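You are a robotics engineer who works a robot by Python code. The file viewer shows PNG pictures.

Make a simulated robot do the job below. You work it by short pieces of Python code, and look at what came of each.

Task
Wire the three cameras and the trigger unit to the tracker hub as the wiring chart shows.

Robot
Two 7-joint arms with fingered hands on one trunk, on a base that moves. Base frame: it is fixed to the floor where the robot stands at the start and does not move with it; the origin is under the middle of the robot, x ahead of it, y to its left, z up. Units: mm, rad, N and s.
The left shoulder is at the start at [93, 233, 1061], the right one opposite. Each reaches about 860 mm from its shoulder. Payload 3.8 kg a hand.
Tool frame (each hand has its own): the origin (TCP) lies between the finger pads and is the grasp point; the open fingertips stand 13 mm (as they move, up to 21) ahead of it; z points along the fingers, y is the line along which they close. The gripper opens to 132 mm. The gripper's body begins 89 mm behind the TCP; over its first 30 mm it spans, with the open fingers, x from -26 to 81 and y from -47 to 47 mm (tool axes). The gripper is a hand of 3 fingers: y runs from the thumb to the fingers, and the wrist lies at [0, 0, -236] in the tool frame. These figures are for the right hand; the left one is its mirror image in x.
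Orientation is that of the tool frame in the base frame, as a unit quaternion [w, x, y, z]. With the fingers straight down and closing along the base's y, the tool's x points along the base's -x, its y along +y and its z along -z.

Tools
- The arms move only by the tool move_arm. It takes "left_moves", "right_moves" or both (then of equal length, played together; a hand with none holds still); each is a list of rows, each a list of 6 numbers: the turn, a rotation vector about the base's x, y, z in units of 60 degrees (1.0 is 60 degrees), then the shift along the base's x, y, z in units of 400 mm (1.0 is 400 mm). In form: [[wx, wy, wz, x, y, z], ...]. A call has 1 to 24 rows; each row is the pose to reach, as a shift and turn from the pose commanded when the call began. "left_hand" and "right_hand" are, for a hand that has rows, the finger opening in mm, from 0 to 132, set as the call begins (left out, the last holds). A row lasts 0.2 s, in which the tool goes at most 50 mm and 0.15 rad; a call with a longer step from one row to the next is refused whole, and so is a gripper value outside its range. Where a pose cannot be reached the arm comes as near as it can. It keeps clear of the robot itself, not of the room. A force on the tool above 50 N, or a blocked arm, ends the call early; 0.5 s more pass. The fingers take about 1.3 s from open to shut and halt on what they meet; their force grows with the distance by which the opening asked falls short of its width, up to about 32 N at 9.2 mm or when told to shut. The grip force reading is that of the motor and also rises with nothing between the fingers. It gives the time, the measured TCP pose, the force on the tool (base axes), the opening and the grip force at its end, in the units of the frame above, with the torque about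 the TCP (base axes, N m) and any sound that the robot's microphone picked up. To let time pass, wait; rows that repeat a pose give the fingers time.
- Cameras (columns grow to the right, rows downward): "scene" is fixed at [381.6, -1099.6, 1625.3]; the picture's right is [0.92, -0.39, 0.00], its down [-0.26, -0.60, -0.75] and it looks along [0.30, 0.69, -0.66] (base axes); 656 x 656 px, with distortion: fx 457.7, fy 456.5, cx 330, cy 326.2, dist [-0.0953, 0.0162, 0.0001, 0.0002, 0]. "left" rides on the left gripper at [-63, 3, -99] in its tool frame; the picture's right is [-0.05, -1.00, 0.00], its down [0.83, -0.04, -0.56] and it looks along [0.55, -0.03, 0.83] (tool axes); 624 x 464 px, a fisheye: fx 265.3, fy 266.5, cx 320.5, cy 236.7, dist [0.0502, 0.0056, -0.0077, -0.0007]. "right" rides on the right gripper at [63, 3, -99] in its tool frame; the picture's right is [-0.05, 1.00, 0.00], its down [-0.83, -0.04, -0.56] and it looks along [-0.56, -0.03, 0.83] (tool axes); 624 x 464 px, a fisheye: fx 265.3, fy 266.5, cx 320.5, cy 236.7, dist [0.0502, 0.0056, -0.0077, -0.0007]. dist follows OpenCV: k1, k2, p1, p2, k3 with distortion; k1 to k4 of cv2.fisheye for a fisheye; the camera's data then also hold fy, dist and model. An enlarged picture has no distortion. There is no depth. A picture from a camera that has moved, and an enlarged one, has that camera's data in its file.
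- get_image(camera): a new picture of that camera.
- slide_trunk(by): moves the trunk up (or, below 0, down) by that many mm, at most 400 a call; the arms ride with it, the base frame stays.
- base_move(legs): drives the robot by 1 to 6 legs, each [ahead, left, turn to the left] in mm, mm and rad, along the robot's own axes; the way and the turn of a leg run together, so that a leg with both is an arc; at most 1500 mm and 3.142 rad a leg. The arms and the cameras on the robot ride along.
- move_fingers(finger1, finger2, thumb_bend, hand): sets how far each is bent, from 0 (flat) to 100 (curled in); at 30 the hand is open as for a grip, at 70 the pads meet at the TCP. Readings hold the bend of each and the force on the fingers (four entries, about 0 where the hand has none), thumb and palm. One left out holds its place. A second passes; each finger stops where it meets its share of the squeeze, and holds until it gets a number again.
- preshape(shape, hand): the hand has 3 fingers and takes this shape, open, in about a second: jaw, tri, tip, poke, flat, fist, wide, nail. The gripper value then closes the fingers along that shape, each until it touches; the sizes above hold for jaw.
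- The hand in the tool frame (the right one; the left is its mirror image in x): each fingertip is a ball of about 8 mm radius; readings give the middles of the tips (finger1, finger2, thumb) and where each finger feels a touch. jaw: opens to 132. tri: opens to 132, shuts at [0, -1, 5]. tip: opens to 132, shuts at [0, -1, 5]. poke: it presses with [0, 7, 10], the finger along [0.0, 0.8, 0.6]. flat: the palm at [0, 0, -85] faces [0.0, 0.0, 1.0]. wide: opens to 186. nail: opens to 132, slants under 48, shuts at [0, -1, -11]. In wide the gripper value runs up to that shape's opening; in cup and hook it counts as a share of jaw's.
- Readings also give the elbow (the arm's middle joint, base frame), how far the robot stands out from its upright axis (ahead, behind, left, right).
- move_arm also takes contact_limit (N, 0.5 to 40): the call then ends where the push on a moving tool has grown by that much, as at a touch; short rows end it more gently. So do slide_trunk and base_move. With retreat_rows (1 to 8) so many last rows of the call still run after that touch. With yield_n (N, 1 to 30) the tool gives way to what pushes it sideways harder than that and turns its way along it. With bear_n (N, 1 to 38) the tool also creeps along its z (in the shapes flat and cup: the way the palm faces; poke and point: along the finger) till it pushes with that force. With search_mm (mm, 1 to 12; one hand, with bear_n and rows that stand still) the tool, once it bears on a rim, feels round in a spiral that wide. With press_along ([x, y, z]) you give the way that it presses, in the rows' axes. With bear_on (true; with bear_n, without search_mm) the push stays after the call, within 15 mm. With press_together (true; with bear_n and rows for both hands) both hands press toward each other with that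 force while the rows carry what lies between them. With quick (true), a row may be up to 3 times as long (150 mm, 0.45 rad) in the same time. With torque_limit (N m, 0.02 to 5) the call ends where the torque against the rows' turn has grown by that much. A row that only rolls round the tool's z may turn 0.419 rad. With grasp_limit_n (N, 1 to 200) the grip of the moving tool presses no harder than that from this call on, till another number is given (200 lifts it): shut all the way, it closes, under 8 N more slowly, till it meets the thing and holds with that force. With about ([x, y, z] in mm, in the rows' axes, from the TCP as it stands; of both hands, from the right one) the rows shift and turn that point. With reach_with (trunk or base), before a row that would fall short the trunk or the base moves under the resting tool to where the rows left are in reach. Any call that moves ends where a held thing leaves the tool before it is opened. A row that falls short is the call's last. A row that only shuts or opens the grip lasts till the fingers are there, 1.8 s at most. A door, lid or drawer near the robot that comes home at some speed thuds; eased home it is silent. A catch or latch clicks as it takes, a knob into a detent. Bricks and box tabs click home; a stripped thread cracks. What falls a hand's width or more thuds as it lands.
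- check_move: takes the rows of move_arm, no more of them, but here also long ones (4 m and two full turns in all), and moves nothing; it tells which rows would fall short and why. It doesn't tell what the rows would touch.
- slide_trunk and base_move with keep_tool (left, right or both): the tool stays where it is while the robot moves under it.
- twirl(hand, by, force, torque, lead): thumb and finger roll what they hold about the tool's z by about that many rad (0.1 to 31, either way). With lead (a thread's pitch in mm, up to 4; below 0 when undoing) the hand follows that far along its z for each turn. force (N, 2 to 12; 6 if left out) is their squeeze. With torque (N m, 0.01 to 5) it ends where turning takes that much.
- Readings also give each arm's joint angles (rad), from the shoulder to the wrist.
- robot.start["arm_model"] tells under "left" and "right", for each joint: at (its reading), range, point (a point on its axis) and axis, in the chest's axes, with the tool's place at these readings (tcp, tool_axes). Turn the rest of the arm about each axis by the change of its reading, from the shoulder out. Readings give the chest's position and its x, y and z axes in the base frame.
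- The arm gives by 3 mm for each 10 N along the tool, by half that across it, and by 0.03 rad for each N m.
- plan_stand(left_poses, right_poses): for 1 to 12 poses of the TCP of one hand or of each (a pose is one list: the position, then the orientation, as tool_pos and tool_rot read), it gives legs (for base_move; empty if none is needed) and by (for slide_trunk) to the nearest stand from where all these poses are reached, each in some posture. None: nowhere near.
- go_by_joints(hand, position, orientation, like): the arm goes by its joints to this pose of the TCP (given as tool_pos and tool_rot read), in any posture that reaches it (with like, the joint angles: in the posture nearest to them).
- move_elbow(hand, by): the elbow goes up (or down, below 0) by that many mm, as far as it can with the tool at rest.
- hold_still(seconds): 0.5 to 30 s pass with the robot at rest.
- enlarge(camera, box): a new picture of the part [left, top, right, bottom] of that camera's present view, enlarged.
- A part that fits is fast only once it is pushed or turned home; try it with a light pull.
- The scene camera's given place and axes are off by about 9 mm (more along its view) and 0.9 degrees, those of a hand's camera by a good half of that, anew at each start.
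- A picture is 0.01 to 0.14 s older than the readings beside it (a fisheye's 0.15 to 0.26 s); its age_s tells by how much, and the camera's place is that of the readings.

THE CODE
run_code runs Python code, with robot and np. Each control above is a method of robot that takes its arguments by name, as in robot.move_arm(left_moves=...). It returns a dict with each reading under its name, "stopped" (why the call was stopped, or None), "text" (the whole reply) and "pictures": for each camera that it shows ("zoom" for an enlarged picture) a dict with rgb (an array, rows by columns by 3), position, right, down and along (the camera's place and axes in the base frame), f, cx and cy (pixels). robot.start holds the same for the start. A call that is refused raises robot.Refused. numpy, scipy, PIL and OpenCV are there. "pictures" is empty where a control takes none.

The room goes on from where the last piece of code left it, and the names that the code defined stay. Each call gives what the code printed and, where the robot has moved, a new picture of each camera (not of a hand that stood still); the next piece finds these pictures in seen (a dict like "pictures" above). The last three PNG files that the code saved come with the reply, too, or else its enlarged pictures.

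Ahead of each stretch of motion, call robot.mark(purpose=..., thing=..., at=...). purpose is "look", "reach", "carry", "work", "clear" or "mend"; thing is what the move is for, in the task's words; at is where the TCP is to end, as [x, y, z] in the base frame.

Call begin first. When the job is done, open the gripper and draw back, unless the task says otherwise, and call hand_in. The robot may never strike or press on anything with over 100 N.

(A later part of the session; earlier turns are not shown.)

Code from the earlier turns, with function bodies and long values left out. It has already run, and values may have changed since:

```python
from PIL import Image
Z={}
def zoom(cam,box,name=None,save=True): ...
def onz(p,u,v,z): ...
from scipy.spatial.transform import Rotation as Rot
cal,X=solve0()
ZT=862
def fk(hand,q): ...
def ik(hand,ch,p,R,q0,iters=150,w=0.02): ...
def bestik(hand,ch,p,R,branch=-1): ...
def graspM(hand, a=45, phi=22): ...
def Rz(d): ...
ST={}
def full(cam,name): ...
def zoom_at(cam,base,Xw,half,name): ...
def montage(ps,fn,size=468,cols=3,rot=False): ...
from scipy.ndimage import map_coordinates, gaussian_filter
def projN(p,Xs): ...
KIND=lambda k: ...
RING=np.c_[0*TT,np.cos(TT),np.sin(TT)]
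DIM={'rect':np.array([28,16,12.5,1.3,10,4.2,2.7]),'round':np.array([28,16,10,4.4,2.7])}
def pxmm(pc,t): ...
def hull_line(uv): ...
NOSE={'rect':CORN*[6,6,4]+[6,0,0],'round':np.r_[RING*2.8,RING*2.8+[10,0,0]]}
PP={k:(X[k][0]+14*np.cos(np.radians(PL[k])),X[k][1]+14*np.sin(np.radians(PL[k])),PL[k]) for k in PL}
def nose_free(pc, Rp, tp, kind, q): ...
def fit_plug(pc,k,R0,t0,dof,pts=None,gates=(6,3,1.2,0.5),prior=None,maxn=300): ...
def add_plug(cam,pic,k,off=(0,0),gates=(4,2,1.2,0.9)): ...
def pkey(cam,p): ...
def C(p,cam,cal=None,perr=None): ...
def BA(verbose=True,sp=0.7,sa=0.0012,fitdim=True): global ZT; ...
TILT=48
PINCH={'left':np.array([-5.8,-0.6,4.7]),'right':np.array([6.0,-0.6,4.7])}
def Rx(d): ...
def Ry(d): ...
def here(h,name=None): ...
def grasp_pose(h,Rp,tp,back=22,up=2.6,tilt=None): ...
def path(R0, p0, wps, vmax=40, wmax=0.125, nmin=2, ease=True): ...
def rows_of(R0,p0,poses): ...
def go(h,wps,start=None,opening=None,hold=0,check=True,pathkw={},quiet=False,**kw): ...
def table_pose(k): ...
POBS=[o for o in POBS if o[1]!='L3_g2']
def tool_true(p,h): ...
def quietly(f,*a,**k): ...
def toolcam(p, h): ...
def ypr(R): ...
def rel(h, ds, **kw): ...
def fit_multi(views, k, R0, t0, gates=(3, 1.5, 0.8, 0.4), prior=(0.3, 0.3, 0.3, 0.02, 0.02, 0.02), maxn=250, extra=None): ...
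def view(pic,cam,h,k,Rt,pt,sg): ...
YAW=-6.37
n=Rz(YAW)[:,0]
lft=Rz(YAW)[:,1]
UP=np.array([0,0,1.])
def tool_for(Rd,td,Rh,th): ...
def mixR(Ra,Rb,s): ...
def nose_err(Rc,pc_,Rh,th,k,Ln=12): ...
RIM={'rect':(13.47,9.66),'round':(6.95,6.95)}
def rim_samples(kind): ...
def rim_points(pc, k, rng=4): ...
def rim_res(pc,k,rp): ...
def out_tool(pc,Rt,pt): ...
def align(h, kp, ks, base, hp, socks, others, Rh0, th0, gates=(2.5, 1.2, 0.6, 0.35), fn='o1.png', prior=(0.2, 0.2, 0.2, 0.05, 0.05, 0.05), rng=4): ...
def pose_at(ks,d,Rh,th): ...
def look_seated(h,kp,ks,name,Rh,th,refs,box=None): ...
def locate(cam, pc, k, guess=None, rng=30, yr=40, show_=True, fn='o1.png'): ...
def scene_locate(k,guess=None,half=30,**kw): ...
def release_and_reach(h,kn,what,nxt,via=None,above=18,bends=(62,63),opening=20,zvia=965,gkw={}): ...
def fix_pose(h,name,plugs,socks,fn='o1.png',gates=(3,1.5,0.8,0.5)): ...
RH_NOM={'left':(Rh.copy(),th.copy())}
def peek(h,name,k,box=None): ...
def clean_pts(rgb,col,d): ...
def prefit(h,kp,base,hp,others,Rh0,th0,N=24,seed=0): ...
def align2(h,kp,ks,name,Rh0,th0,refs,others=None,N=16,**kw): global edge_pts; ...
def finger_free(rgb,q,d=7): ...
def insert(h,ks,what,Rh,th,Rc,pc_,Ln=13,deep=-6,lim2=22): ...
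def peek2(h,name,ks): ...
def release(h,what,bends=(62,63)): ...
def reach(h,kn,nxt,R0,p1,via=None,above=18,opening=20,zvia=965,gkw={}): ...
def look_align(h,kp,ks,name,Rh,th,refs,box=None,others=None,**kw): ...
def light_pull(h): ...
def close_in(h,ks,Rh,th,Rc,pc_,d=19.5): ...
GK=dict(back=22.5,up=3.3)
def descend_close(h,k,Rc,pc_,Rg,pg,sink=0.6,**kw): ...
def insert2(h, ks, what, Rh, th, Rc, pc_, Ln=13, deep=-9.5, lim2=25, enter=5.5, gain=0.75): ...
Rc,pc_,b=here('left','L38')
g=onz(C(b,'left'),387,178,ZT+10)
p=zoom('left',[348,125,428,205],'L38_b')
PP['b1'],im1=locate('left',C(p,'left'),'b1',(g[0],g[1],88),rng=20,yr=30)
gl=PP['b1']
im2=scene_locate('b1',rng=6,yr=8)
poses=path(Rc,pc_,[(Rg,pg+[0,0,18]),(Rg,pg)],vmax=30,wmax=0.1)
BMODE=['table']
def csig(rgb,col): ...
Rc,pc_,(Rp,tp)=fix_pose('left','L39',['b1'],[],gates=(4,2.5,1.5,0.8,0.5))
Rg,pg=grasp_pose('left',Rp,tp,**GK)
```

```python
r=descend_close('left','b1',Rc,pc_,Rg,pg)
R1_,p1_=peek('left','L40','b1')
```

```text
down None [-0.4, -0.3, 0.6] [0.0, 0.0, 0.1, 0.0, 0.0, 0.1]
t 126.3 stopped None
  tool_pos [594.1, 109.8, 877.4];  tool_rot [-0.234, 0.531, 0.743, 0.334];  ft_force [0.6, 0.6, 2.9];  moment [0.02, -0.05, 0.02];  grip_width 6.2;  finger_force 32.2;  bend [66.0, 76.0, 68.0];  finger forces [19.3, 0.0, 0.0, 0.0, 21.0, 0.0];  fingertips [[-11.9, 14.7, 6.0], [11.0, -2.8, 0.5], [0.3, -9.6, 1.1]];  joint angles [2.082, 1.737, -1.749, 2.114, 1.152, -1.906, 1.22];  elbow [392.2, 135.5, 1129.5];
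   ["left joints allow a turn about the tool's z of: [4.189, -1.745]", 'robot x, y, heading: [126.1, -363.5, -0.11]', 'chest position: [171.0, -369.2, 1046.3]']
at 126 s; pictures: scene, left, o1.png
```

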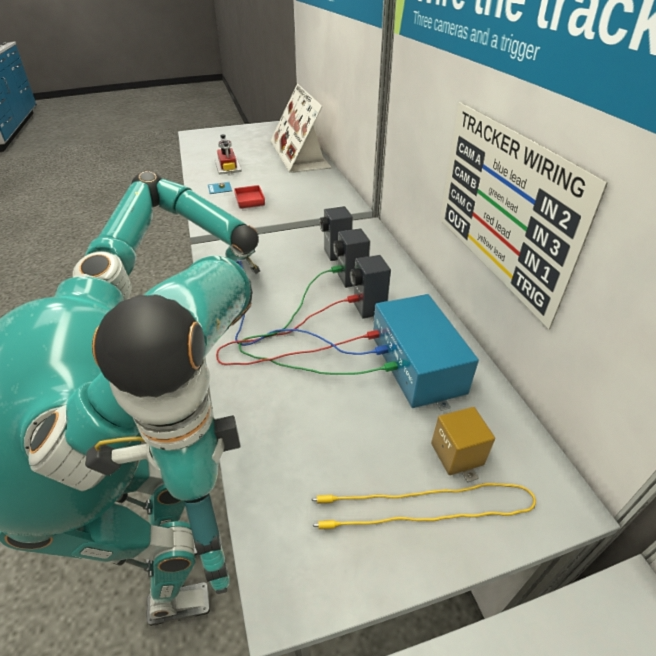

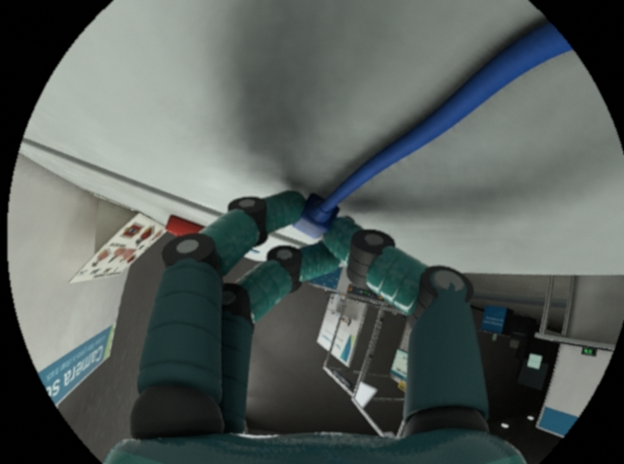

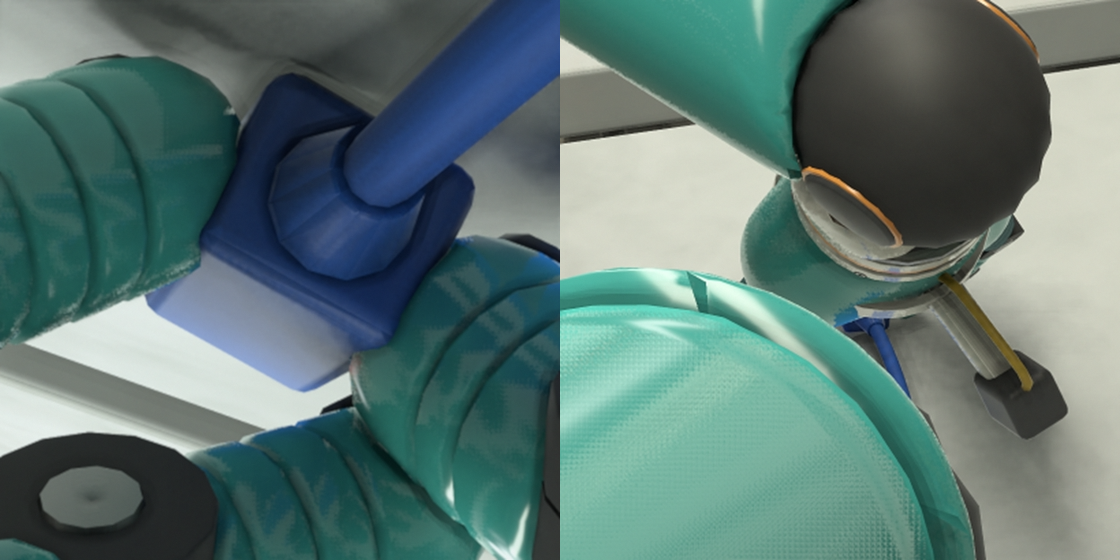

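```python
Rh,th=RH_NOM['left'];Rh=Rh@Rz(-0.5)@Rx(-0.5);th=th+Rh[:,0]*0.8
Rt,pt=pose_at('A',29,Rh,th);pt=pt+[0,0,1.0];print(pt)
robot.mark(purpose='carry',thing='blue lead, plug for CAM A',at=[float(v) for v in pt])
wps=[(R1_,p1_+[0,0,18]),(mixR(R1_,Rt,0.25),p1_+[45,-8,48]),(mixR(R1_,Rt,0.9),pt-n*55+[0,10,8]),(Rt,pt)]
r=go('left',wps,start=(R1_,p1_),hold=2,pathkw=dict(vmax=26,wmax=0.12))
Rh,th,Rc,pc_=look_align('left','b1','A','L41',Rh,th,[]);print([Rh.T@(np.array(c)-th) for c in ST['left_fingertips']])
```

```text
[810.61  44.23 917.84]
t 130.5 stopped None
  tool_pos [811.3, 44.4, 917.8];  tool_rot [0.133, 0.906, 0.131, 0.38];  ft_force [-0.3, -0.3, -0.9];  moment [0.01, 0.0, 0.02];  grip_width 4.1;  finger_force 14.5;  bend [66.0, 75.0, 68.0];  finger forces [10.7, 0.0, 0.0, 0.0, 11.7, 0.1];  fingertips [[-12.1, 13.0, 6.3], [12.3, -2.5, 0.5], [-0.2, -10.5, 3.5]];  joint angles [1.998, 1.855, -1.639, 1.691, 1.59, -0.559, -0.796];  elbow [358.0, 150.4, 1128.6];
   ["left joints allow a turn about the tool's z of: [2.094, -3.665]", 'robot x, y, heading: [126.1, -363.5, -0.11]', 'chest position: [171.0, -369.0, 1046.3]']
starts [(np.float64(92.7), [1.5, -2.4, 0.0]), (np.float64(92.7), [1.5, -2.4, -0.0]), (np.float64(92.5), [1.6, -2.4, 0.1]), (np.float64(92.4), [1.6, -2.4, 0.0])]
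nose-socket [-15.6    3.02   2.74] sd [0.29 0.32 0.14] ypr err [ 1.73 -2.02  0.69] | moved in hand [-0.19 -0.07  0.02] [ 0.16  0.21 -0.04] | pose err [-0.92  1.24 -0.63]
  rms [(262, 0.08), (238, 0.15)] [('A', 18, 0.18)] [-0.08 -0.09 -0.19]
[array([-22.18, -13.81,   2.77]), array([-13.47,  10.59,  16.84]), array([-21.51,  12.63,   4.17])]
at 133 s; pictures: scene, left, o1.png
```

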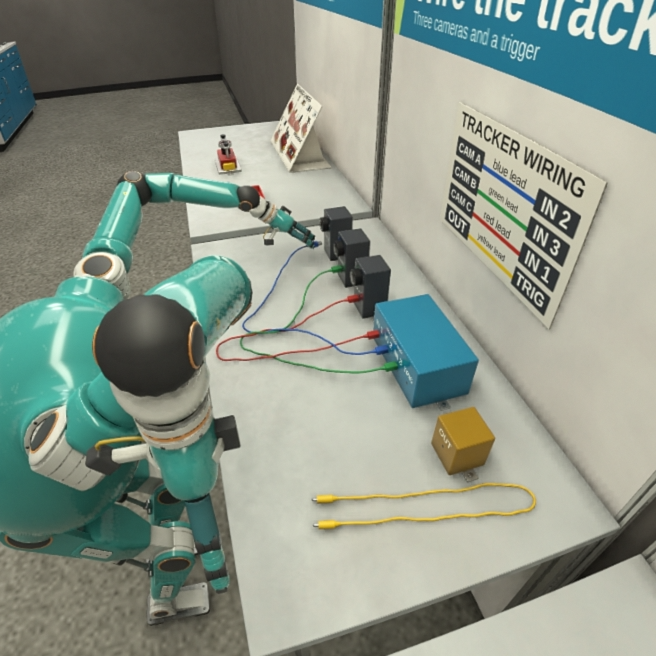

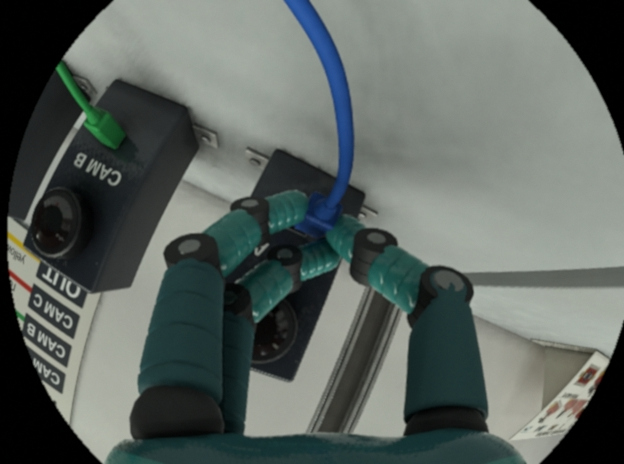

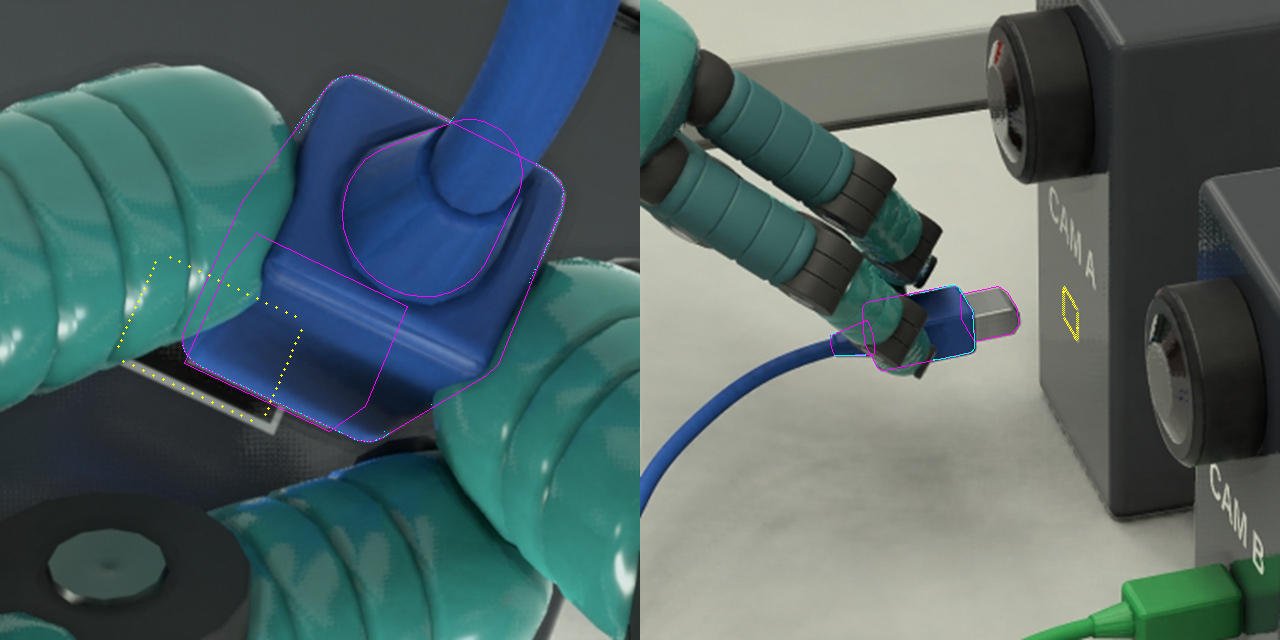

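```python
def rim_samples(kind):
    W,H=RIM[kind]
    if kind=='round':
        t=np.linspace(0,2*np.pi,48,endpoint=False);N=np.c_[np.cos(t),np.sin(t)];return N*W/2,N
    s=np.linspace(-1,1,14);o=np.ones(14);s2=np.linspace(-1,1,30);o2=np.ones(30)
    return np.r_[np.c_[s*(W/2-.9),o*H/2],np.c_[s*(W/2-.9),-o*H/2],np.c_[o2*W/2,s2*(H/2-.55)],np.c_[-o2*W/2,s2*(H/2-.55)]],np.repeat([[0,1.],[0,-1],[1,0],[-1,0]],[14,14,30,30],0)
def rim_points(pc,k,rng=4):
    kind=KIND(k);P,N=rim_samples(kind);B=np.array([lft,UP]);rgb=pc['rgb'].astype(float);g=rgb.min(2);W,H=RIM[kind]
    u0=projN(pc,[X[k],X[k]+lft,X[k]+UP]);sc=min(np.linalg.norm(u0[1]-u0[0]),np.linalg.norm(u0[2]-u0[0]))
    g1=gaussian_filter(g,max(0.15*sc,0.6));sat=gaussian_filter((rgb.max(2)-rgb.min(2))/(rgb.max(2)+10),0.7)
    def samp(im,Q):
        uv=projN(pc,X[k]+Q.reshape(-1,2)@B);return map_coordinates(im,[uv[:,1],uv[:,0]],order=1,mode='nearest').reshape(Q.shape[:-1])
    def ridge(Q,N=N): return np.minimum(samp(g1,Q)-samp(g1,Q-N*0.9),samp(g1,Q)-samp(g1,Q+N*0.9))*(samp(sat,Q)<(0.3 if sc>5 else 1))
    E=np.array([[s*(W/2+d),H/2] for s in(-1,1) for d in(0.7,1.2,1.7,2.2)]);EN=np.tile([0,1.],(8,1))
    gr=np.arange(-rng,rng+.01,0.2)
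    _,a,b_=max((np.clip(ridge(P+[a,b_]),-2,30).sum()-(np.clip(ridge(E+[a,b_],EN),0,30).sum() if kind=='rect' else 0),a,b_) for a in gr for b_ in gr)
    ds=np.arange(-0.6,0.601,0.03);out=[]
    Rr=np.array([ridge(P+[a,b_]+N*d) for d in ds])
    thr=max(6,0.45*np.percentile(Rr.max(0),92))
    for j in range(len(P)):
        i=Rr[:,j].argmax()
        if Rr[i,j]<thr or i in(0,len(ds)-1): continue
        w=np.clip(Rr[:,j]-0.5*Rr[i,j],0,None);d=(w*ds).sum()/w.sum();Q=P[j]+[a,b_]+N[j]*d
        out.append((projN(pc,X[k]+Q@B)[0],P[j],N[j]))
    return [np.array(z) for z in zip(*out)] if out else None
Rh,th,Rc,pc_=align('left','b1','A','L41','L41_f',[('L41_f','A')],[('scene','L41_s')],Rh,th,gates=(1.5,0.8,0.5,0.3),fn='o2.png')
Rt,pt=close_in('left','A',Rh,th,Rc,pc_)
Rh0_=Rh
Rh,th,Rc,pc_=look_align('left','b1','A','L42',Rh,th,[]);print(ypr(Rh0_.T@Rh),Rz(YAW).T@(pc_-pt))
```

```text
nose-socket [-15.58   3.04   2.73] sd [0.28 0.28 0.14] ypr err [ 1.62 -2.04  0.66] | moved in hand [ 0.03 -0.04 -0.01] [-0.03 -0.02 -0.11] | pose err [-0.92  1.32 -0.64]
  rms [(259, 0.08), (239, 0.15)] [('A', 22, 0.17)] [-0.08 -0.1  -0.21]
None [-0.6, -0.6, -0.1] [11.2, 0.1, 0.1, 0.1, 11.7, 0.0]
starts [(np.float64(86.9), [-0.4, -1.3, -1.3]), (np.float64(86.3), [0.0, -1.8, -1.4]), (np.float64(86.1), [0.1, -1.8, -1.5]), (np.float64(86.1), [-0.2, -1.8, -1.4])]
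nose-socket [-7.6  -1.44  0.22] sd [0.28 0.25 0.15] ypr err [-0.56 -1.67 -1.36] | moved in hand [ 0.12  0.02 -0.03] [ 0.26 -0.04  0.04] | pose err [-1.03  2.02 -0.41]
  rms [(202, 0.08), (235, 0.19)] [('A', 34, 0.07)] [-0.04  0.11  0.14]
[-0.32 -1.32 -1.03] [-0.9  -1.36 -0.75]
at 137 s; pictures: scene, left, o2.png, o1.png
```

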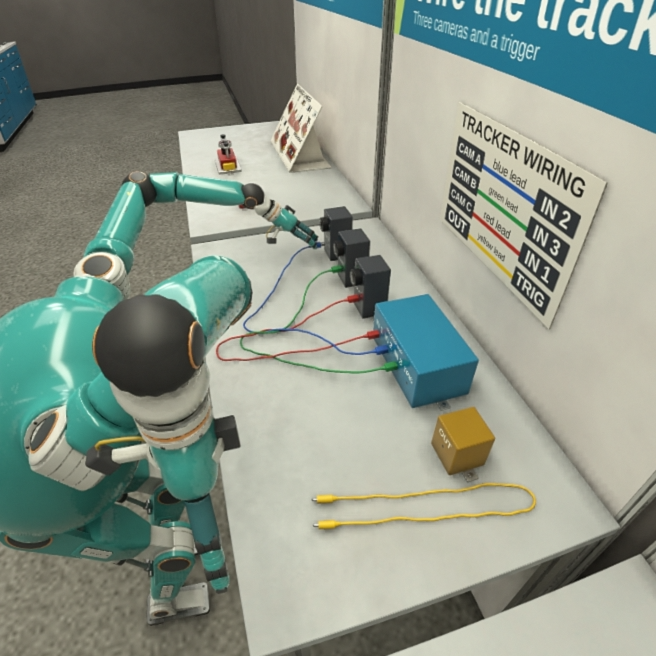

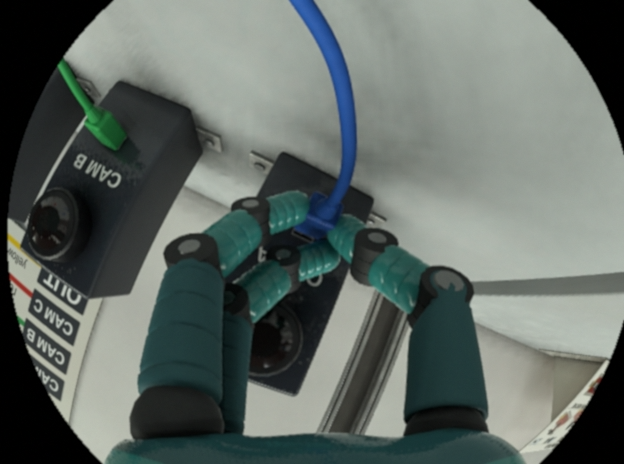

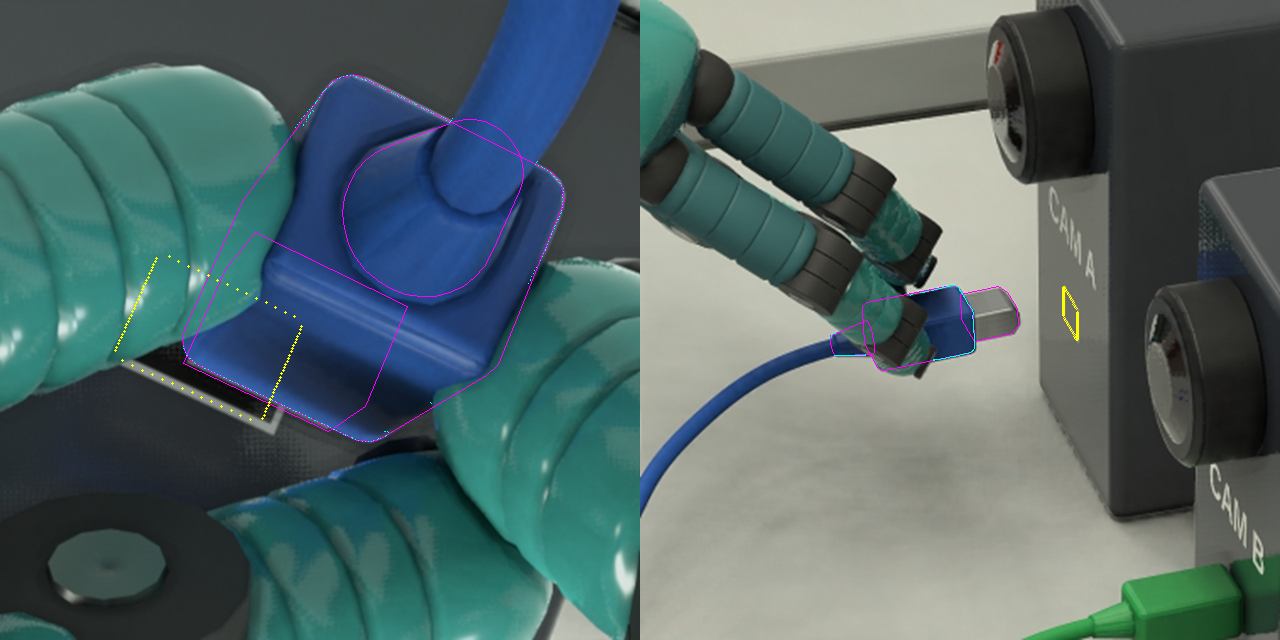

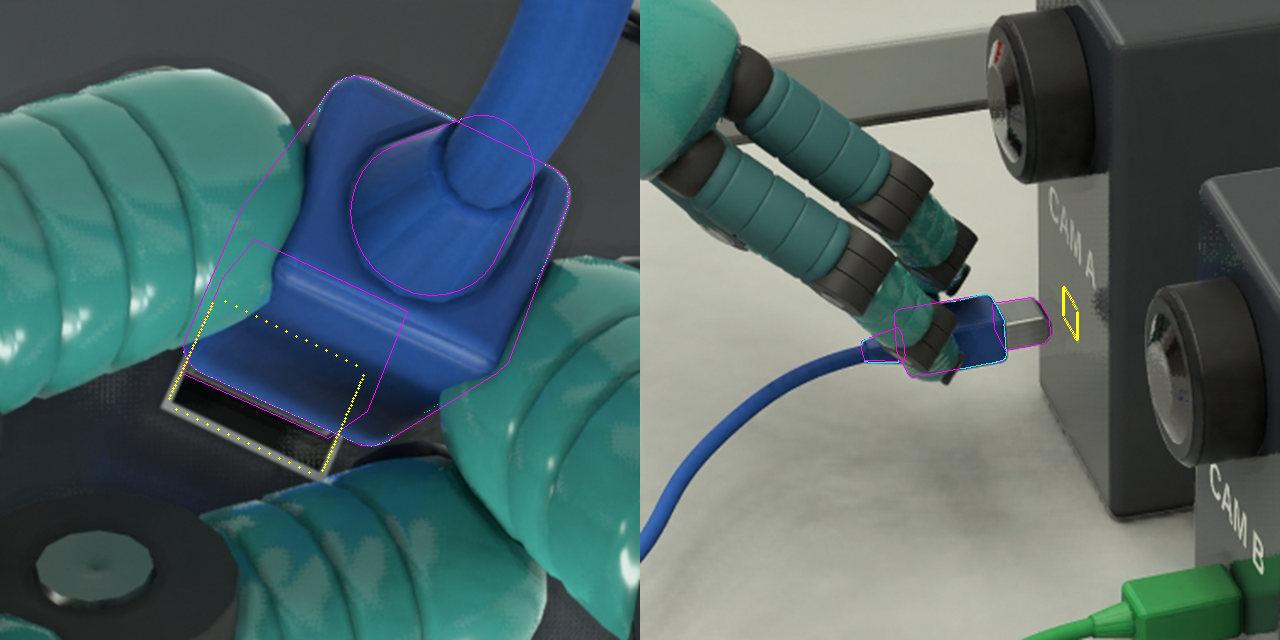

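```python
ok=insert2('left','A','blue lead into CAM A',Rh,th,Rc,pc_+[0,0,0.3],gain=0.85);print(ok)
if ok: r=light_pull('left')
peek2('left','L43','A')
```

```text
enter None [-3.7, 0.1, -0.1]
t 142.4 stopped None
  tool_pos [844.0, 41.4, 915.0];  tool_rot [0.124, 0.922, 0.124, 0.346];  ft_force [-18.3, 1.3, 0.5];  moment [-0.02, 0.11, -0.04];  grip_width 5.9;  finger_force 32.4;  bend [67.0, 77.0, 68.0];  finger forces [25.4, 0.4, 0.0, 0.0, 30.0, 0.0];  fingertips [[-11.2, 12.8, 4.8], [12.3, -6.8, -1.9], [0.6, -9.7, 3.1]];  joint angles [1.998, 1.716, -1.607, 1.489, 1.737, -0.67, -0.96];  elbow [396.2, 132.6, 1124.9];
   ["left joints allow a turn about the tool's z of: [1.92, -3.84]", 'robot x, y, heading: [126.0, -363.5, -0.11]', 'chest position: [167.8, -369.6, 1045.1]', 'heard: snap']
True
pull 11.4 mm: 3.2 N [3.4, 1.6, 0.6] None []
at 143 s; pictures: scene, left, o1.png
```

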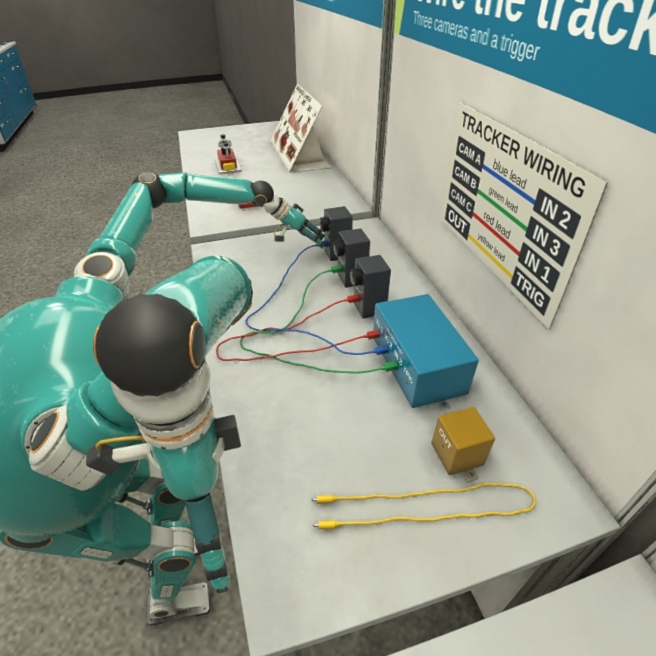

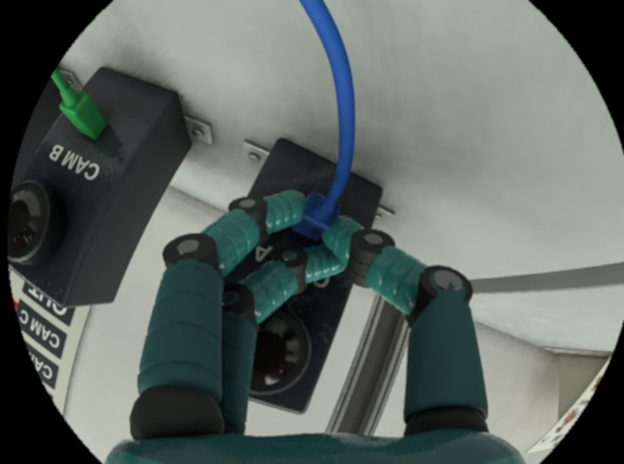

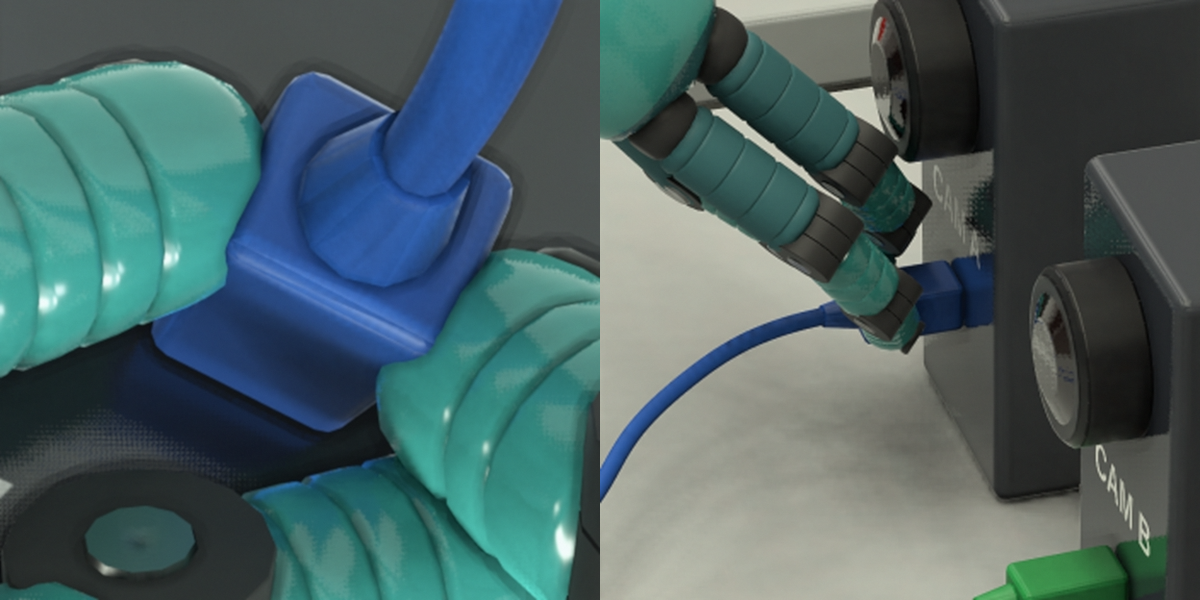

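```python
ims=[]
PP['y1']=(505,-765,160);PP['y2']=(521,-720,160)
for k in('y1','y2'):
    ims.append(scene_locate(k,rng=12,yr=12))
POBS=[o for o in POBS]
_PPkeep=dict(PP)
PP.update(g1=(549.29,-575.37,-85.43),g2=(597.26,-571.41,-85.64),r1=(654.97,-588.45,-85.75),r2=(703.94,-584.17,-81.51))
for k in('y1','y2'):
    Z['y0_'+k]=Z['sl_'+k]
    for cam,pic in(('scene','y0_'+k),('right','r_yplugs'),('right','R2_y'),('left','L2_y')): add_plug(cam,pic,k,gates=(4,2.5,1.5,1.2))
montage(ims,'o1.png',300,5)
```

```text
y1 [ 507.38 -766.28  159.48] n 124 rms 0.25
y2 [ 523.07 -720.92  160.16] n 209 rms 0.19
y0_y1 y1 [ 507.38 -766.29  869.74] 159.5 170 0.43
r_yplugs y1 [ 506.49 -765.31  869.74] 162.8 255 0.45
R2_y y1 [ 507.88 -762.46  869.74] 158.2 312 0.43
L2_y y1 [ 510.25 -759.08  869.74] 153.1 387 0.44
y0_y2 y2 [ 523.1  -720.85  869.74] 159.5 275 0.44
r_yplugs y2 [ 522.4  -719.84  869.74] 161.8 249 0.5
R2_y y2 [ 523.77 -716.81  869.74] 157.8 313 0.44
L2_y y2 [ 526.01 -713.8   869.74] 153.3 450 0.48
at 143 s; pictures: o1.png
```

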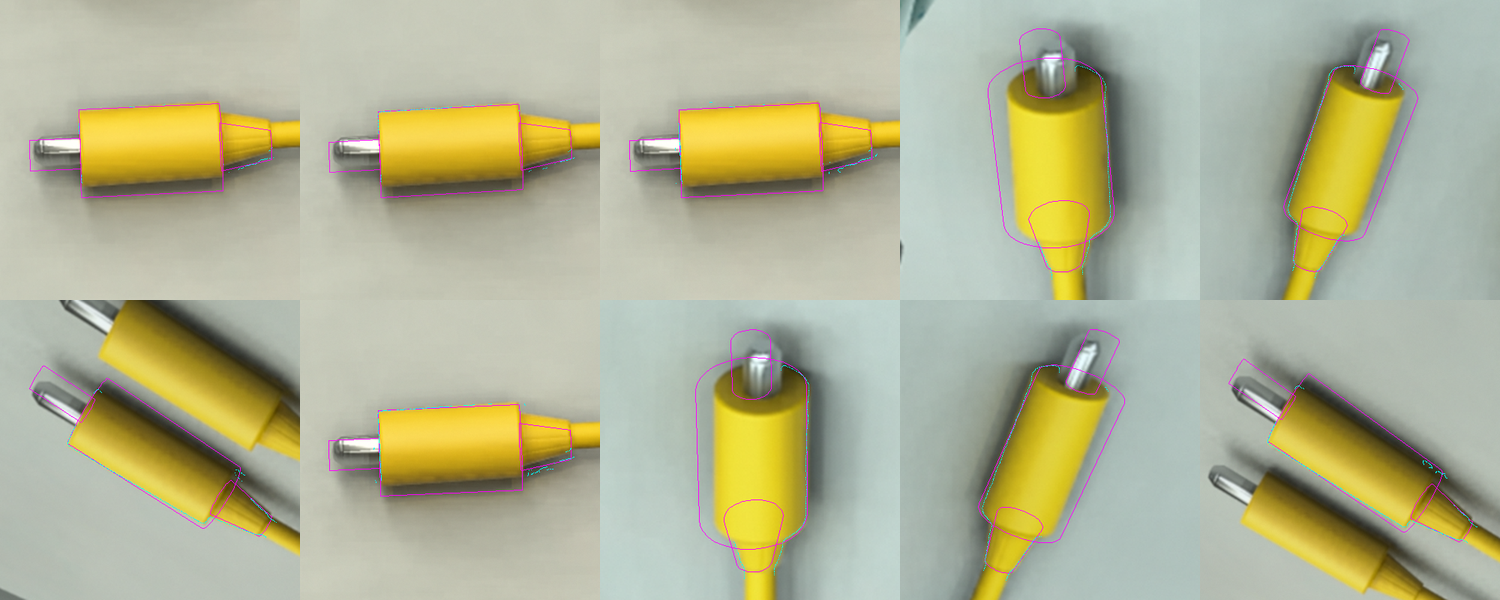

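```python
def csig(rgb,col):
    a=rgb.astype(float);R,G,B=a[...,0],a[...,1],a[...,2]
    return dict(r=R-np.maximum(G,B),g=G-np.maximum(R,B)-5,b=(1.3*(B-1.3*np.maximum(G,R)) if BMODE[0]=='hub' else B-np.maximum(G,R)),y=np.minimum(R,G)-B-18,t=np.minimum(G,B)-R)[col]
POBS=[o for o in POBS if o[2][0]!='y'];DIM['round']=np.array([28,14,10.3,4.6,2.7]);NOSE['round']=np.r_[RING*2.75,RING*2.75+[8,0,0],RING*1.6+[9.3,0,0]]
PP['y1']=(507.5,-765.3,159.5);PP['y2']=(523.2,-719.9,159.5);ims=[]
for k in('y1','y2'):
    for cam,pic in(('scene','y0_'+k),('right','r_yplugs'),('right','R2_y'),('left','L2_y')): add_plug(cam,pic,k,gates=(4,2.5,1.5,0.9))
montage(ims,'o1.png',330,4)
BA(False,sp=1.0)
```

```text
y0_y1 y1 [ 507.97 -764.86  868.74] 161.0 305 0.17
r_yplugs y1 [ 507.62 -764.46  868.74] 160.6 415 0.21
R2_y y1 [ 507.63 -763.86  868.74] 160.7 470 0.25
L2_y y1 [ 507.28 -765.32  868.74] 159.7 314 0.22
y0_y2 y2 [ 523.76 -719.28  868.74] 160.9 587 0.18
r_yplugs y2 [ 523.42 -718.98  868.74] 160.6 392 0.25
R2_y y2 [ 523.44 -718.51  868.74] 161.1 481 0.31
L2_y y2 [ 523.36 -719.18  868.74] 159.7 369 0.28
rms 0.33 ZT 862.11 +- 0.74 ball 8.1 {'rect': array([27.61, 15.71, 13.64,  1.8 , 11.05,  4.69,  2.52]), 'round': array([27.79, 13.48, 11.14,  4.8 ,  2.42])}
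scene [ 1.79 -4.86 -6.8 ] [0.15 0.26 0.06] sd [2.18 1.47 2.33] [0.07 0.11 0.1 ]
left [ 0.05 -0.97 -6.11] [ 0.49  0.17 -0.04] sd [0.41 0.44 0.78] [0.06 0.09 0.05]
right [ 3.    2.29 11.4 ] [ 0.35 -0.06 -0.35] sd [1.31 1.15 1.29] [0.08 0.09 0.1 ]
A [861.72  34.28 906.79] [1.29 1.36 0.75]
B [ 845.18 -109.79  907.1 ] [1.03 0.81 0.72]
C [ 828.67 -253.87  906.84] [0.95 0.74 0.71]
IN1 [ 812.   -400.53  906.81] [0.84 0.77 0.7 ]
IN2 [ 805.72 -455.25  906.8 ] [0.83 0.81 0.69]
IN3 [ 799.45 -509.97  906.81] [0.84 0.86 0.69]
TRIG [ 793.17 -564.67  906.83] [0.87 0.93 0.7 ]
OUT [ 774.33 -731.24  906.88] [0.99 1.17 0.71]
g1 [ 549.66 -574.68  -85.48]
g2 [ 597.47 -570.76  -85.61]
r1 [ 654.96 -587.76  -85.76]
r2 [ 703.77 -583.53  -81.54]
y1 [ 508.12 -763.45  160.78]
y2 [ 523.89 -718.03  160.79]
at 143 s; pictures: o1.png
```

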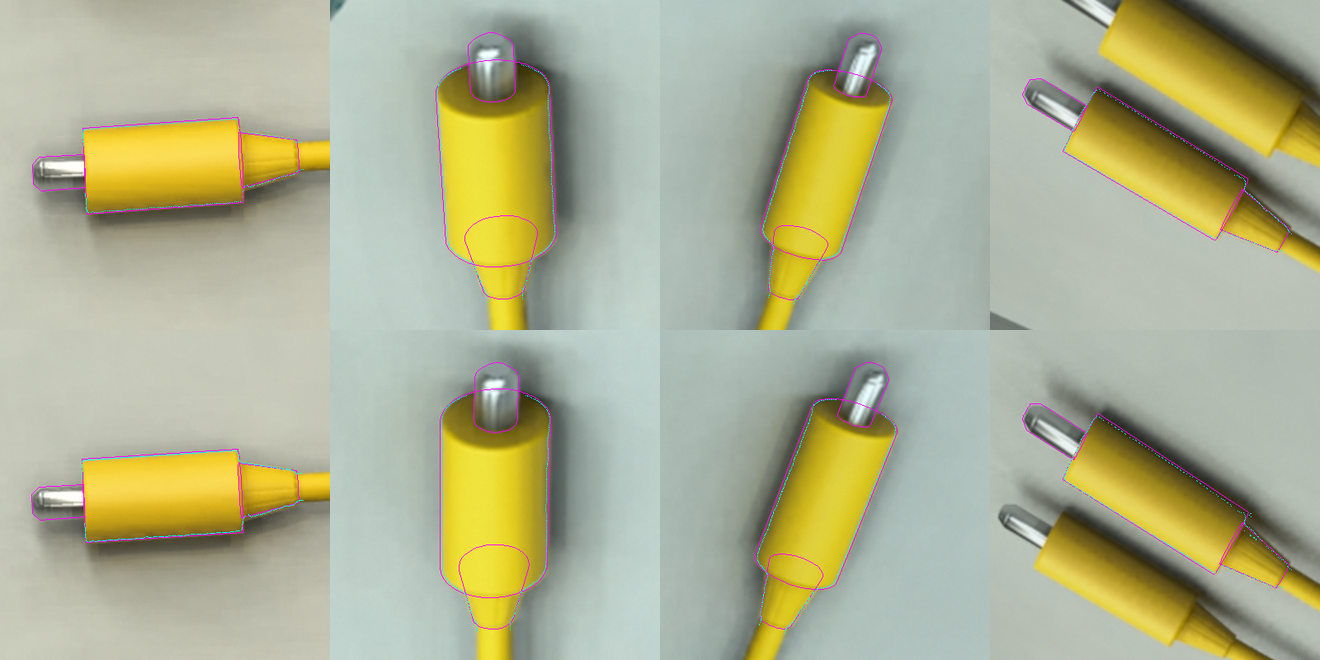

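```python
DIM['rect']=np.array([27.8,15.8,13.8,1.85,10.3,4.6,2.7]);DIM['round']=np.array([27.9,13.6,10.3,4.6,2.7])
R0,p1=release('left','blue lead in CAM A',bends=(62,63))
pe=np.array([690,70,1010.])
robot.mark(purpose='clear',thing='blue lead in CAM A',at=[float(v) for v in pe])
r=go('left',[(R0,pe)],start=(R0,p1),opening=50,pathkw=dict(vmax=40))
def grasp_pose(h,Rp,tp,back=22,up=2.6,tilt=None,phi=22,roll=1.8):
    R=Rp@Rx(roll if h=='left' else -roll)@graspM(h,tilt or TILT,phi).T
    return R,tp+Rp@np.array([-back,0,up])-R@PINCH[h]
GY=dict(back=21.5,up=3.0,phi=24,roll=3.2,tilt=46)
ch=(np.array(ST['chest position']),np.array(ST['chest axes']).T)
for nm,(R,p) in dict(y2=grasp_pose('right',*table_pose('y2'),**GY),y1=grasp_pose('right',*table_pose('y1'),**GY),
    OUT=grasp_pose('right',Rz(YAW),X['OUT'],**GY),TRIG=grasp_pose('right',Rz(YAW),X['TRIG'],**GY)).items():
    print(nm,p,bestik('right',ch,p,R))
Rg,pg=grasp_pose('right',*table_pose('y2'),**GY)
for dz in(80,120):
    ph=pg+[0,0,dz]-table_pose('y2')[0][:,0]*0
    q,e,m,el=bestik('right',ch,ph,Rg);print(dz,q,e,m,el)
q0=np.array(ST['right_joint angles'])
for s in np.linspace(0,1,9):
    t,R_,pts=fk('right',q0+(q-q0)*s);print(s.round(2),ch[1]@t+ch[0],ch[1]@pts[5]+ch[0],ch[1]@pts[3]+ch[0])
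bS=full('scene','S44');p=zoom_at('scene',bS,X['B']-n*15,50,'S44_s');Image.fromarray(p['rgb']).save('o2.png')
```

```text
open [[-12.2, 22.1, 5.4], [12.4, -13.9, -5.9], [-0.2, -22.1, 4.0]] [0.5, 0.3, -0.3] [0.1, 0.1, 0.1, 0.0, 0.0, 0.0]
t 146.8 stopped None
  tool_pos [688.8, 72.3, 1006.8];  tool_rot [0.125, 0.919, 0.123, 0.352];  ft_force [0.5, 0.6, 0.1];  moment [0.05, -0.02, 0.01];  grip_width 49.2;  finger_force 0.0;  bend [55.0, 55.0, 55.0];  finger forces [0.0, 0.1, 0.0, 0.1, 0.0, 0.1];  fingertips [[-12.3, 33.3, 5.9], [12.7, 32.6, 6.1], [0.1, -33.6, 4.1]];  joint angles [2.138, 2.225, -1.478, 1.95, 1.775, -0.922, -0.962];  elbow [238.6, 171.1, 1134.0];
   ["left joints allow a turn about the tool's z of: [1.92, -4.014]", 'robot x, y, heading: [126.1, -363.5, -0.11]', 'chest position: [170.4, -369.8, 1046.9]']
y2 [ 544.12 -723.52  879.39] (array([ 2.15,  1.23, -1.86,  1.22,  2.42, -1.93,  2.57]), np.float64(0.08309942400382746), np.float64(0.07369142792730377), array([ 415.55, -831.9 , 1118.68]))
y1 [ 528.34 -768.93  879.39] (array([ 2.14,  1.31, -1.89,  1.21,  2.37, -1.97,  2.47]), np.float64(0.08937782859480692), np.float64(0.03694166390794784), array([ 397.09, -848.66, 1119.64]))
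OUT [ 753.39 -730.39  917.36] (array([ 1.73,  1.45, -1.09,  1.91,  0.97, -1.13, -0.14]), np.float64(0.01196763056652675), np.float64(0.6064178397229651), array([ 351.34, -888.5 , 1076.9 ]))
TRIG [ 772.23 -563.82  917.3 ] (array([ 2.03,  1.05, -1.35,  1.85,  0.89, -1.34,  0.19]), np.float64(0.017126757124433616), np.float64(0.6601418637656686), array([ 453.31, -793.76, 1092.76]))
80 [ 2.46  1.21 -2.17  1.19  2.59 -2.01  2.51] 0.26148622591824777 1.3322676295501878e-15 [ 408.87 -812.24 1180.31]
120 [ 2.69  1.09 -2.57  1.15  2.79 -2.01  2.35] 1.59485614334926 4.440892098500626e-16 [ 408.29 -776.66 1228.24]
0.0 [ 360.66 -840.79 1178.97] [ 360.34 -840.58 1415.34] [ 439.73 -592.67 1268.14]
0.12 [ 253.51 -941.44 1352.88] [ 290.99 -758.27 1497.48] [ 431.48 -611.27 1278.22]
0.25 [ 148.88 -837.   1592.84] [ 272.89 -642.89 1539.84] [ 425.9  -626.61 1283.43]
0.38 [ 179.2  -552.54 1730.89] [ 315.8  -530.62 1539.26] [ 423.96 -641.58 1283.5 ]
0.5 [ 378.55 -289.51 1662.28] [ 409.72 -457.33 1498.78] [ 424.99 -659.13 1278.63]
0.62 [ 616.96 -229.22 1428.14] [ 527.93 -448.17 1426.92] [ 426.85 -681.44 1269.47]
0.75 [ 728.76 -370.9  1170.25] [ 635.37 -510.53 1336.53] [ 426.55 -709.28 1257.08]
0.88 [ 673.09 -574.46 1015.59] [ 699.45 -632.58 1243.18] [ 421.08 -741.78 1242.82]
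1.0 [ 543.16 -722.88  998.31] [ 699.9  -787.59 1162.99] [ 408.29 -776.66 1228.24]
at 147 s; pictures: scene, left, o2.png
```

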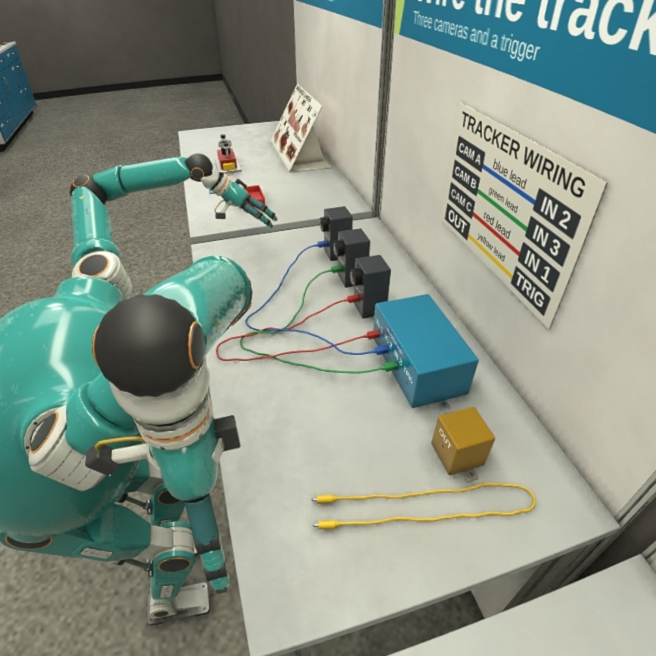

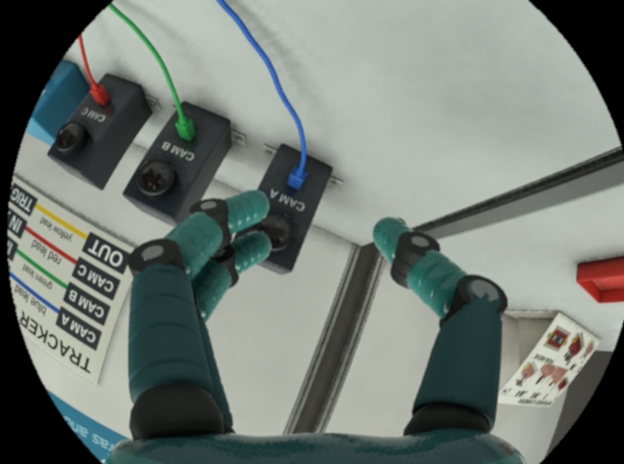

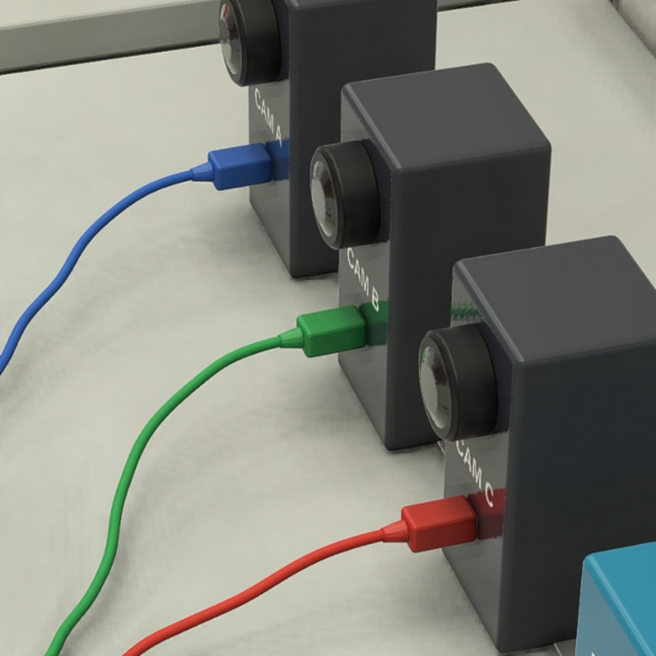

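```python
R0,p0,_=here('right');print(p0)
def gp(k,dz=0,yaw=None,**kw):
    Rp,tp=table_pose(k)
    if yaw is not None: Rp=Rz(yaw)
    R,p=grasp_pose('right',Rp,tp,**{**GY,**kw});return R,p+[0,0,dz]
def sp(k,d): return grasp_pose('right',Rz(YAW),X[k]-n*d,**GY)
def mid(yaw,p,tilt=46): return (Rz(yaw)@graspM('right',tilt,24).T,np.array(p,float))
seq=[mid(40,[440,-780,1080],15),mid(100,[500,-740,980],30),gp('y2',30),gp('y2'),gp('y2',30),mid(110,[580,-680,930]),mid(50,[660,-690,930]),sp('OUT',30),sp('OUT',0),
     mid(50,[660,-720,950]),mid(110,[570,-750,950]),gp('y1',30),gp('y1'),gp('y1',30),mid(110,[560,-680,930]),mid(50,[650,-590,930]),sp('TRIG',30),sp('TRIG',0)]
q=np.array(ST['right_joint angles']);Rp_,pp_=R0,p0
for R,p in seq:
    for s in(0.33,0.66,1):
        q,e,m,el=ik('right',ch,pp_+(p-pp_)*s,mixR(Rp_,R,s),q,iters=40)
    Rp_,pp_=R,p;print(p.round(0),q,'err %.1f marg %.2f'%(e,m),el.round(0))
# unrolled rotation vectors are not needed: the rows are absolute turns from the start
print(robot.check_move(right_moves=rows_of(R0,p0,seq))['text'])
```

```text
[ 363.24 -840.6  1178.06]
[ 440. -780. 1080.] [ 2.78  0.16  1.53  2.01  1.    1.87 -0.46] err 0.1 marg 0.14 [ 435. -527. 1260.]
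[ 500. -740.  980.] [ 2.71  0.28  2.04  1.79  0.99  1.86 -1.2 ] err 0.1 marg 0.15 [ 459. -569. 1239.]
[ 544. -724.  909.] [ 2.42  0.24  2.27  1.22  0.74  2.   -1.79] err 0.1 marg 0.00 [ 503. -575. 1140.]
[ 544. -724.  879.] [ 2.36  0.22  2.28  1.22  0.79  1.97 -1.79] err 0.1 marg 0.04 [ 507. -574. 1120.]
[ 544. -724.  909.] [ 2.42  0.24  2.27  1.22  0.74  2.   -1.79] err 0.1 marg 0.00 [ 503. -575. 1140.]
[ 580. -680.  930.] [ 2.58  0.38  2.38  1.43  1.08  1.95 -1.01] err 0.1 marg 0.05 [ 483. -606. 1198.]
[ 660. -690.  930.] [ 2.6   0.2   2.22  1.84  1.77  1.74 -0.36] err 0.0 marg 0.26 [ 479. -549. 1196.]
[ 724. -727.  917.] [ 2.45 -0.3   2.    2.03  2.24  1.22  0.59] err 0.1 marg 0.10 [ 452. -419. 1100.]
[ 753. -730.  917.] [ 2.38 -0.27  1.94  1.91  2.24  1.2   0.68] err 0.1 marg 0.13 [ 461. -431. 1087.]
[ 660. -720.  950.] [ 2.62  0.29  2.19  1.76  1.7   1.76 -0.34] err 0.0 marg 0.25 [ 477. -577. 1209.]
[ 570. -750.  950.] [ 2.56  0.57  2.37  1.26  0.96  2.   -1.01] err 0.1 marg 0.00 [ 475. -668. 1201.]
[ 528. -769.  909.] [ 2.38  0.32  2.23  1.2   0.69  1.98 -1.88] err 0.1 marg 0.03 [ 505. -604. 1136.]
[ 528. -769.  879.] [ 2.32  0.3   2.24  1.2   0.74  1.95 -1.88] err 0.1 marg 0.06 [ 509. -603. 1116.]
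[ 528. -769.  909.] [ 2.38  0.32  2.23  1.2   0.69  1.98 -1.88] err 0.1 marg 0.03 [ 505. -604. 1136.]
[ 560. -680.  930.] [ 2.6   0.36  2.37  1.52  1.05  1.94 -1.07] err 0.1 marg 0.07 [ 480. -599. 1205.]
[ 650. -590.  930.] [ 2.7  -0.1   2.28  2.05  1.9   1.73 -0.28] err 0.1 marg 0.27 [ 445. -454. 1190.]
[ 742. -560.  917.] [ 2.9  -0.4   2.57  1.91  2.01  0.74  0.82] err 16.2 marg 0.00 [ 373. -364. 1179.]
[ 772. -564.  917.] [ 2.86 -0.4   2.57  1.83  1.99  0.66  0.89] err 2.8 marg 0.00 [ 379. -366. 1171.]
right hand would fall short: row 17, 18 (row 17: joint 2, 3 at its end (1 is at the shoulder); short by 19.0 mm and 0.192 rad; another posture of the arm reaches the last pose; with reach_with the robot looks for a place from which the rows are in reach)
right fingertips at the last pose, as now bent (base frame): [[794.0, -493.0, 923.0], [808.0, -503.0, 940.0], [744.0, -631.0, 896.0]]
at 147 s; pictures: scene
```

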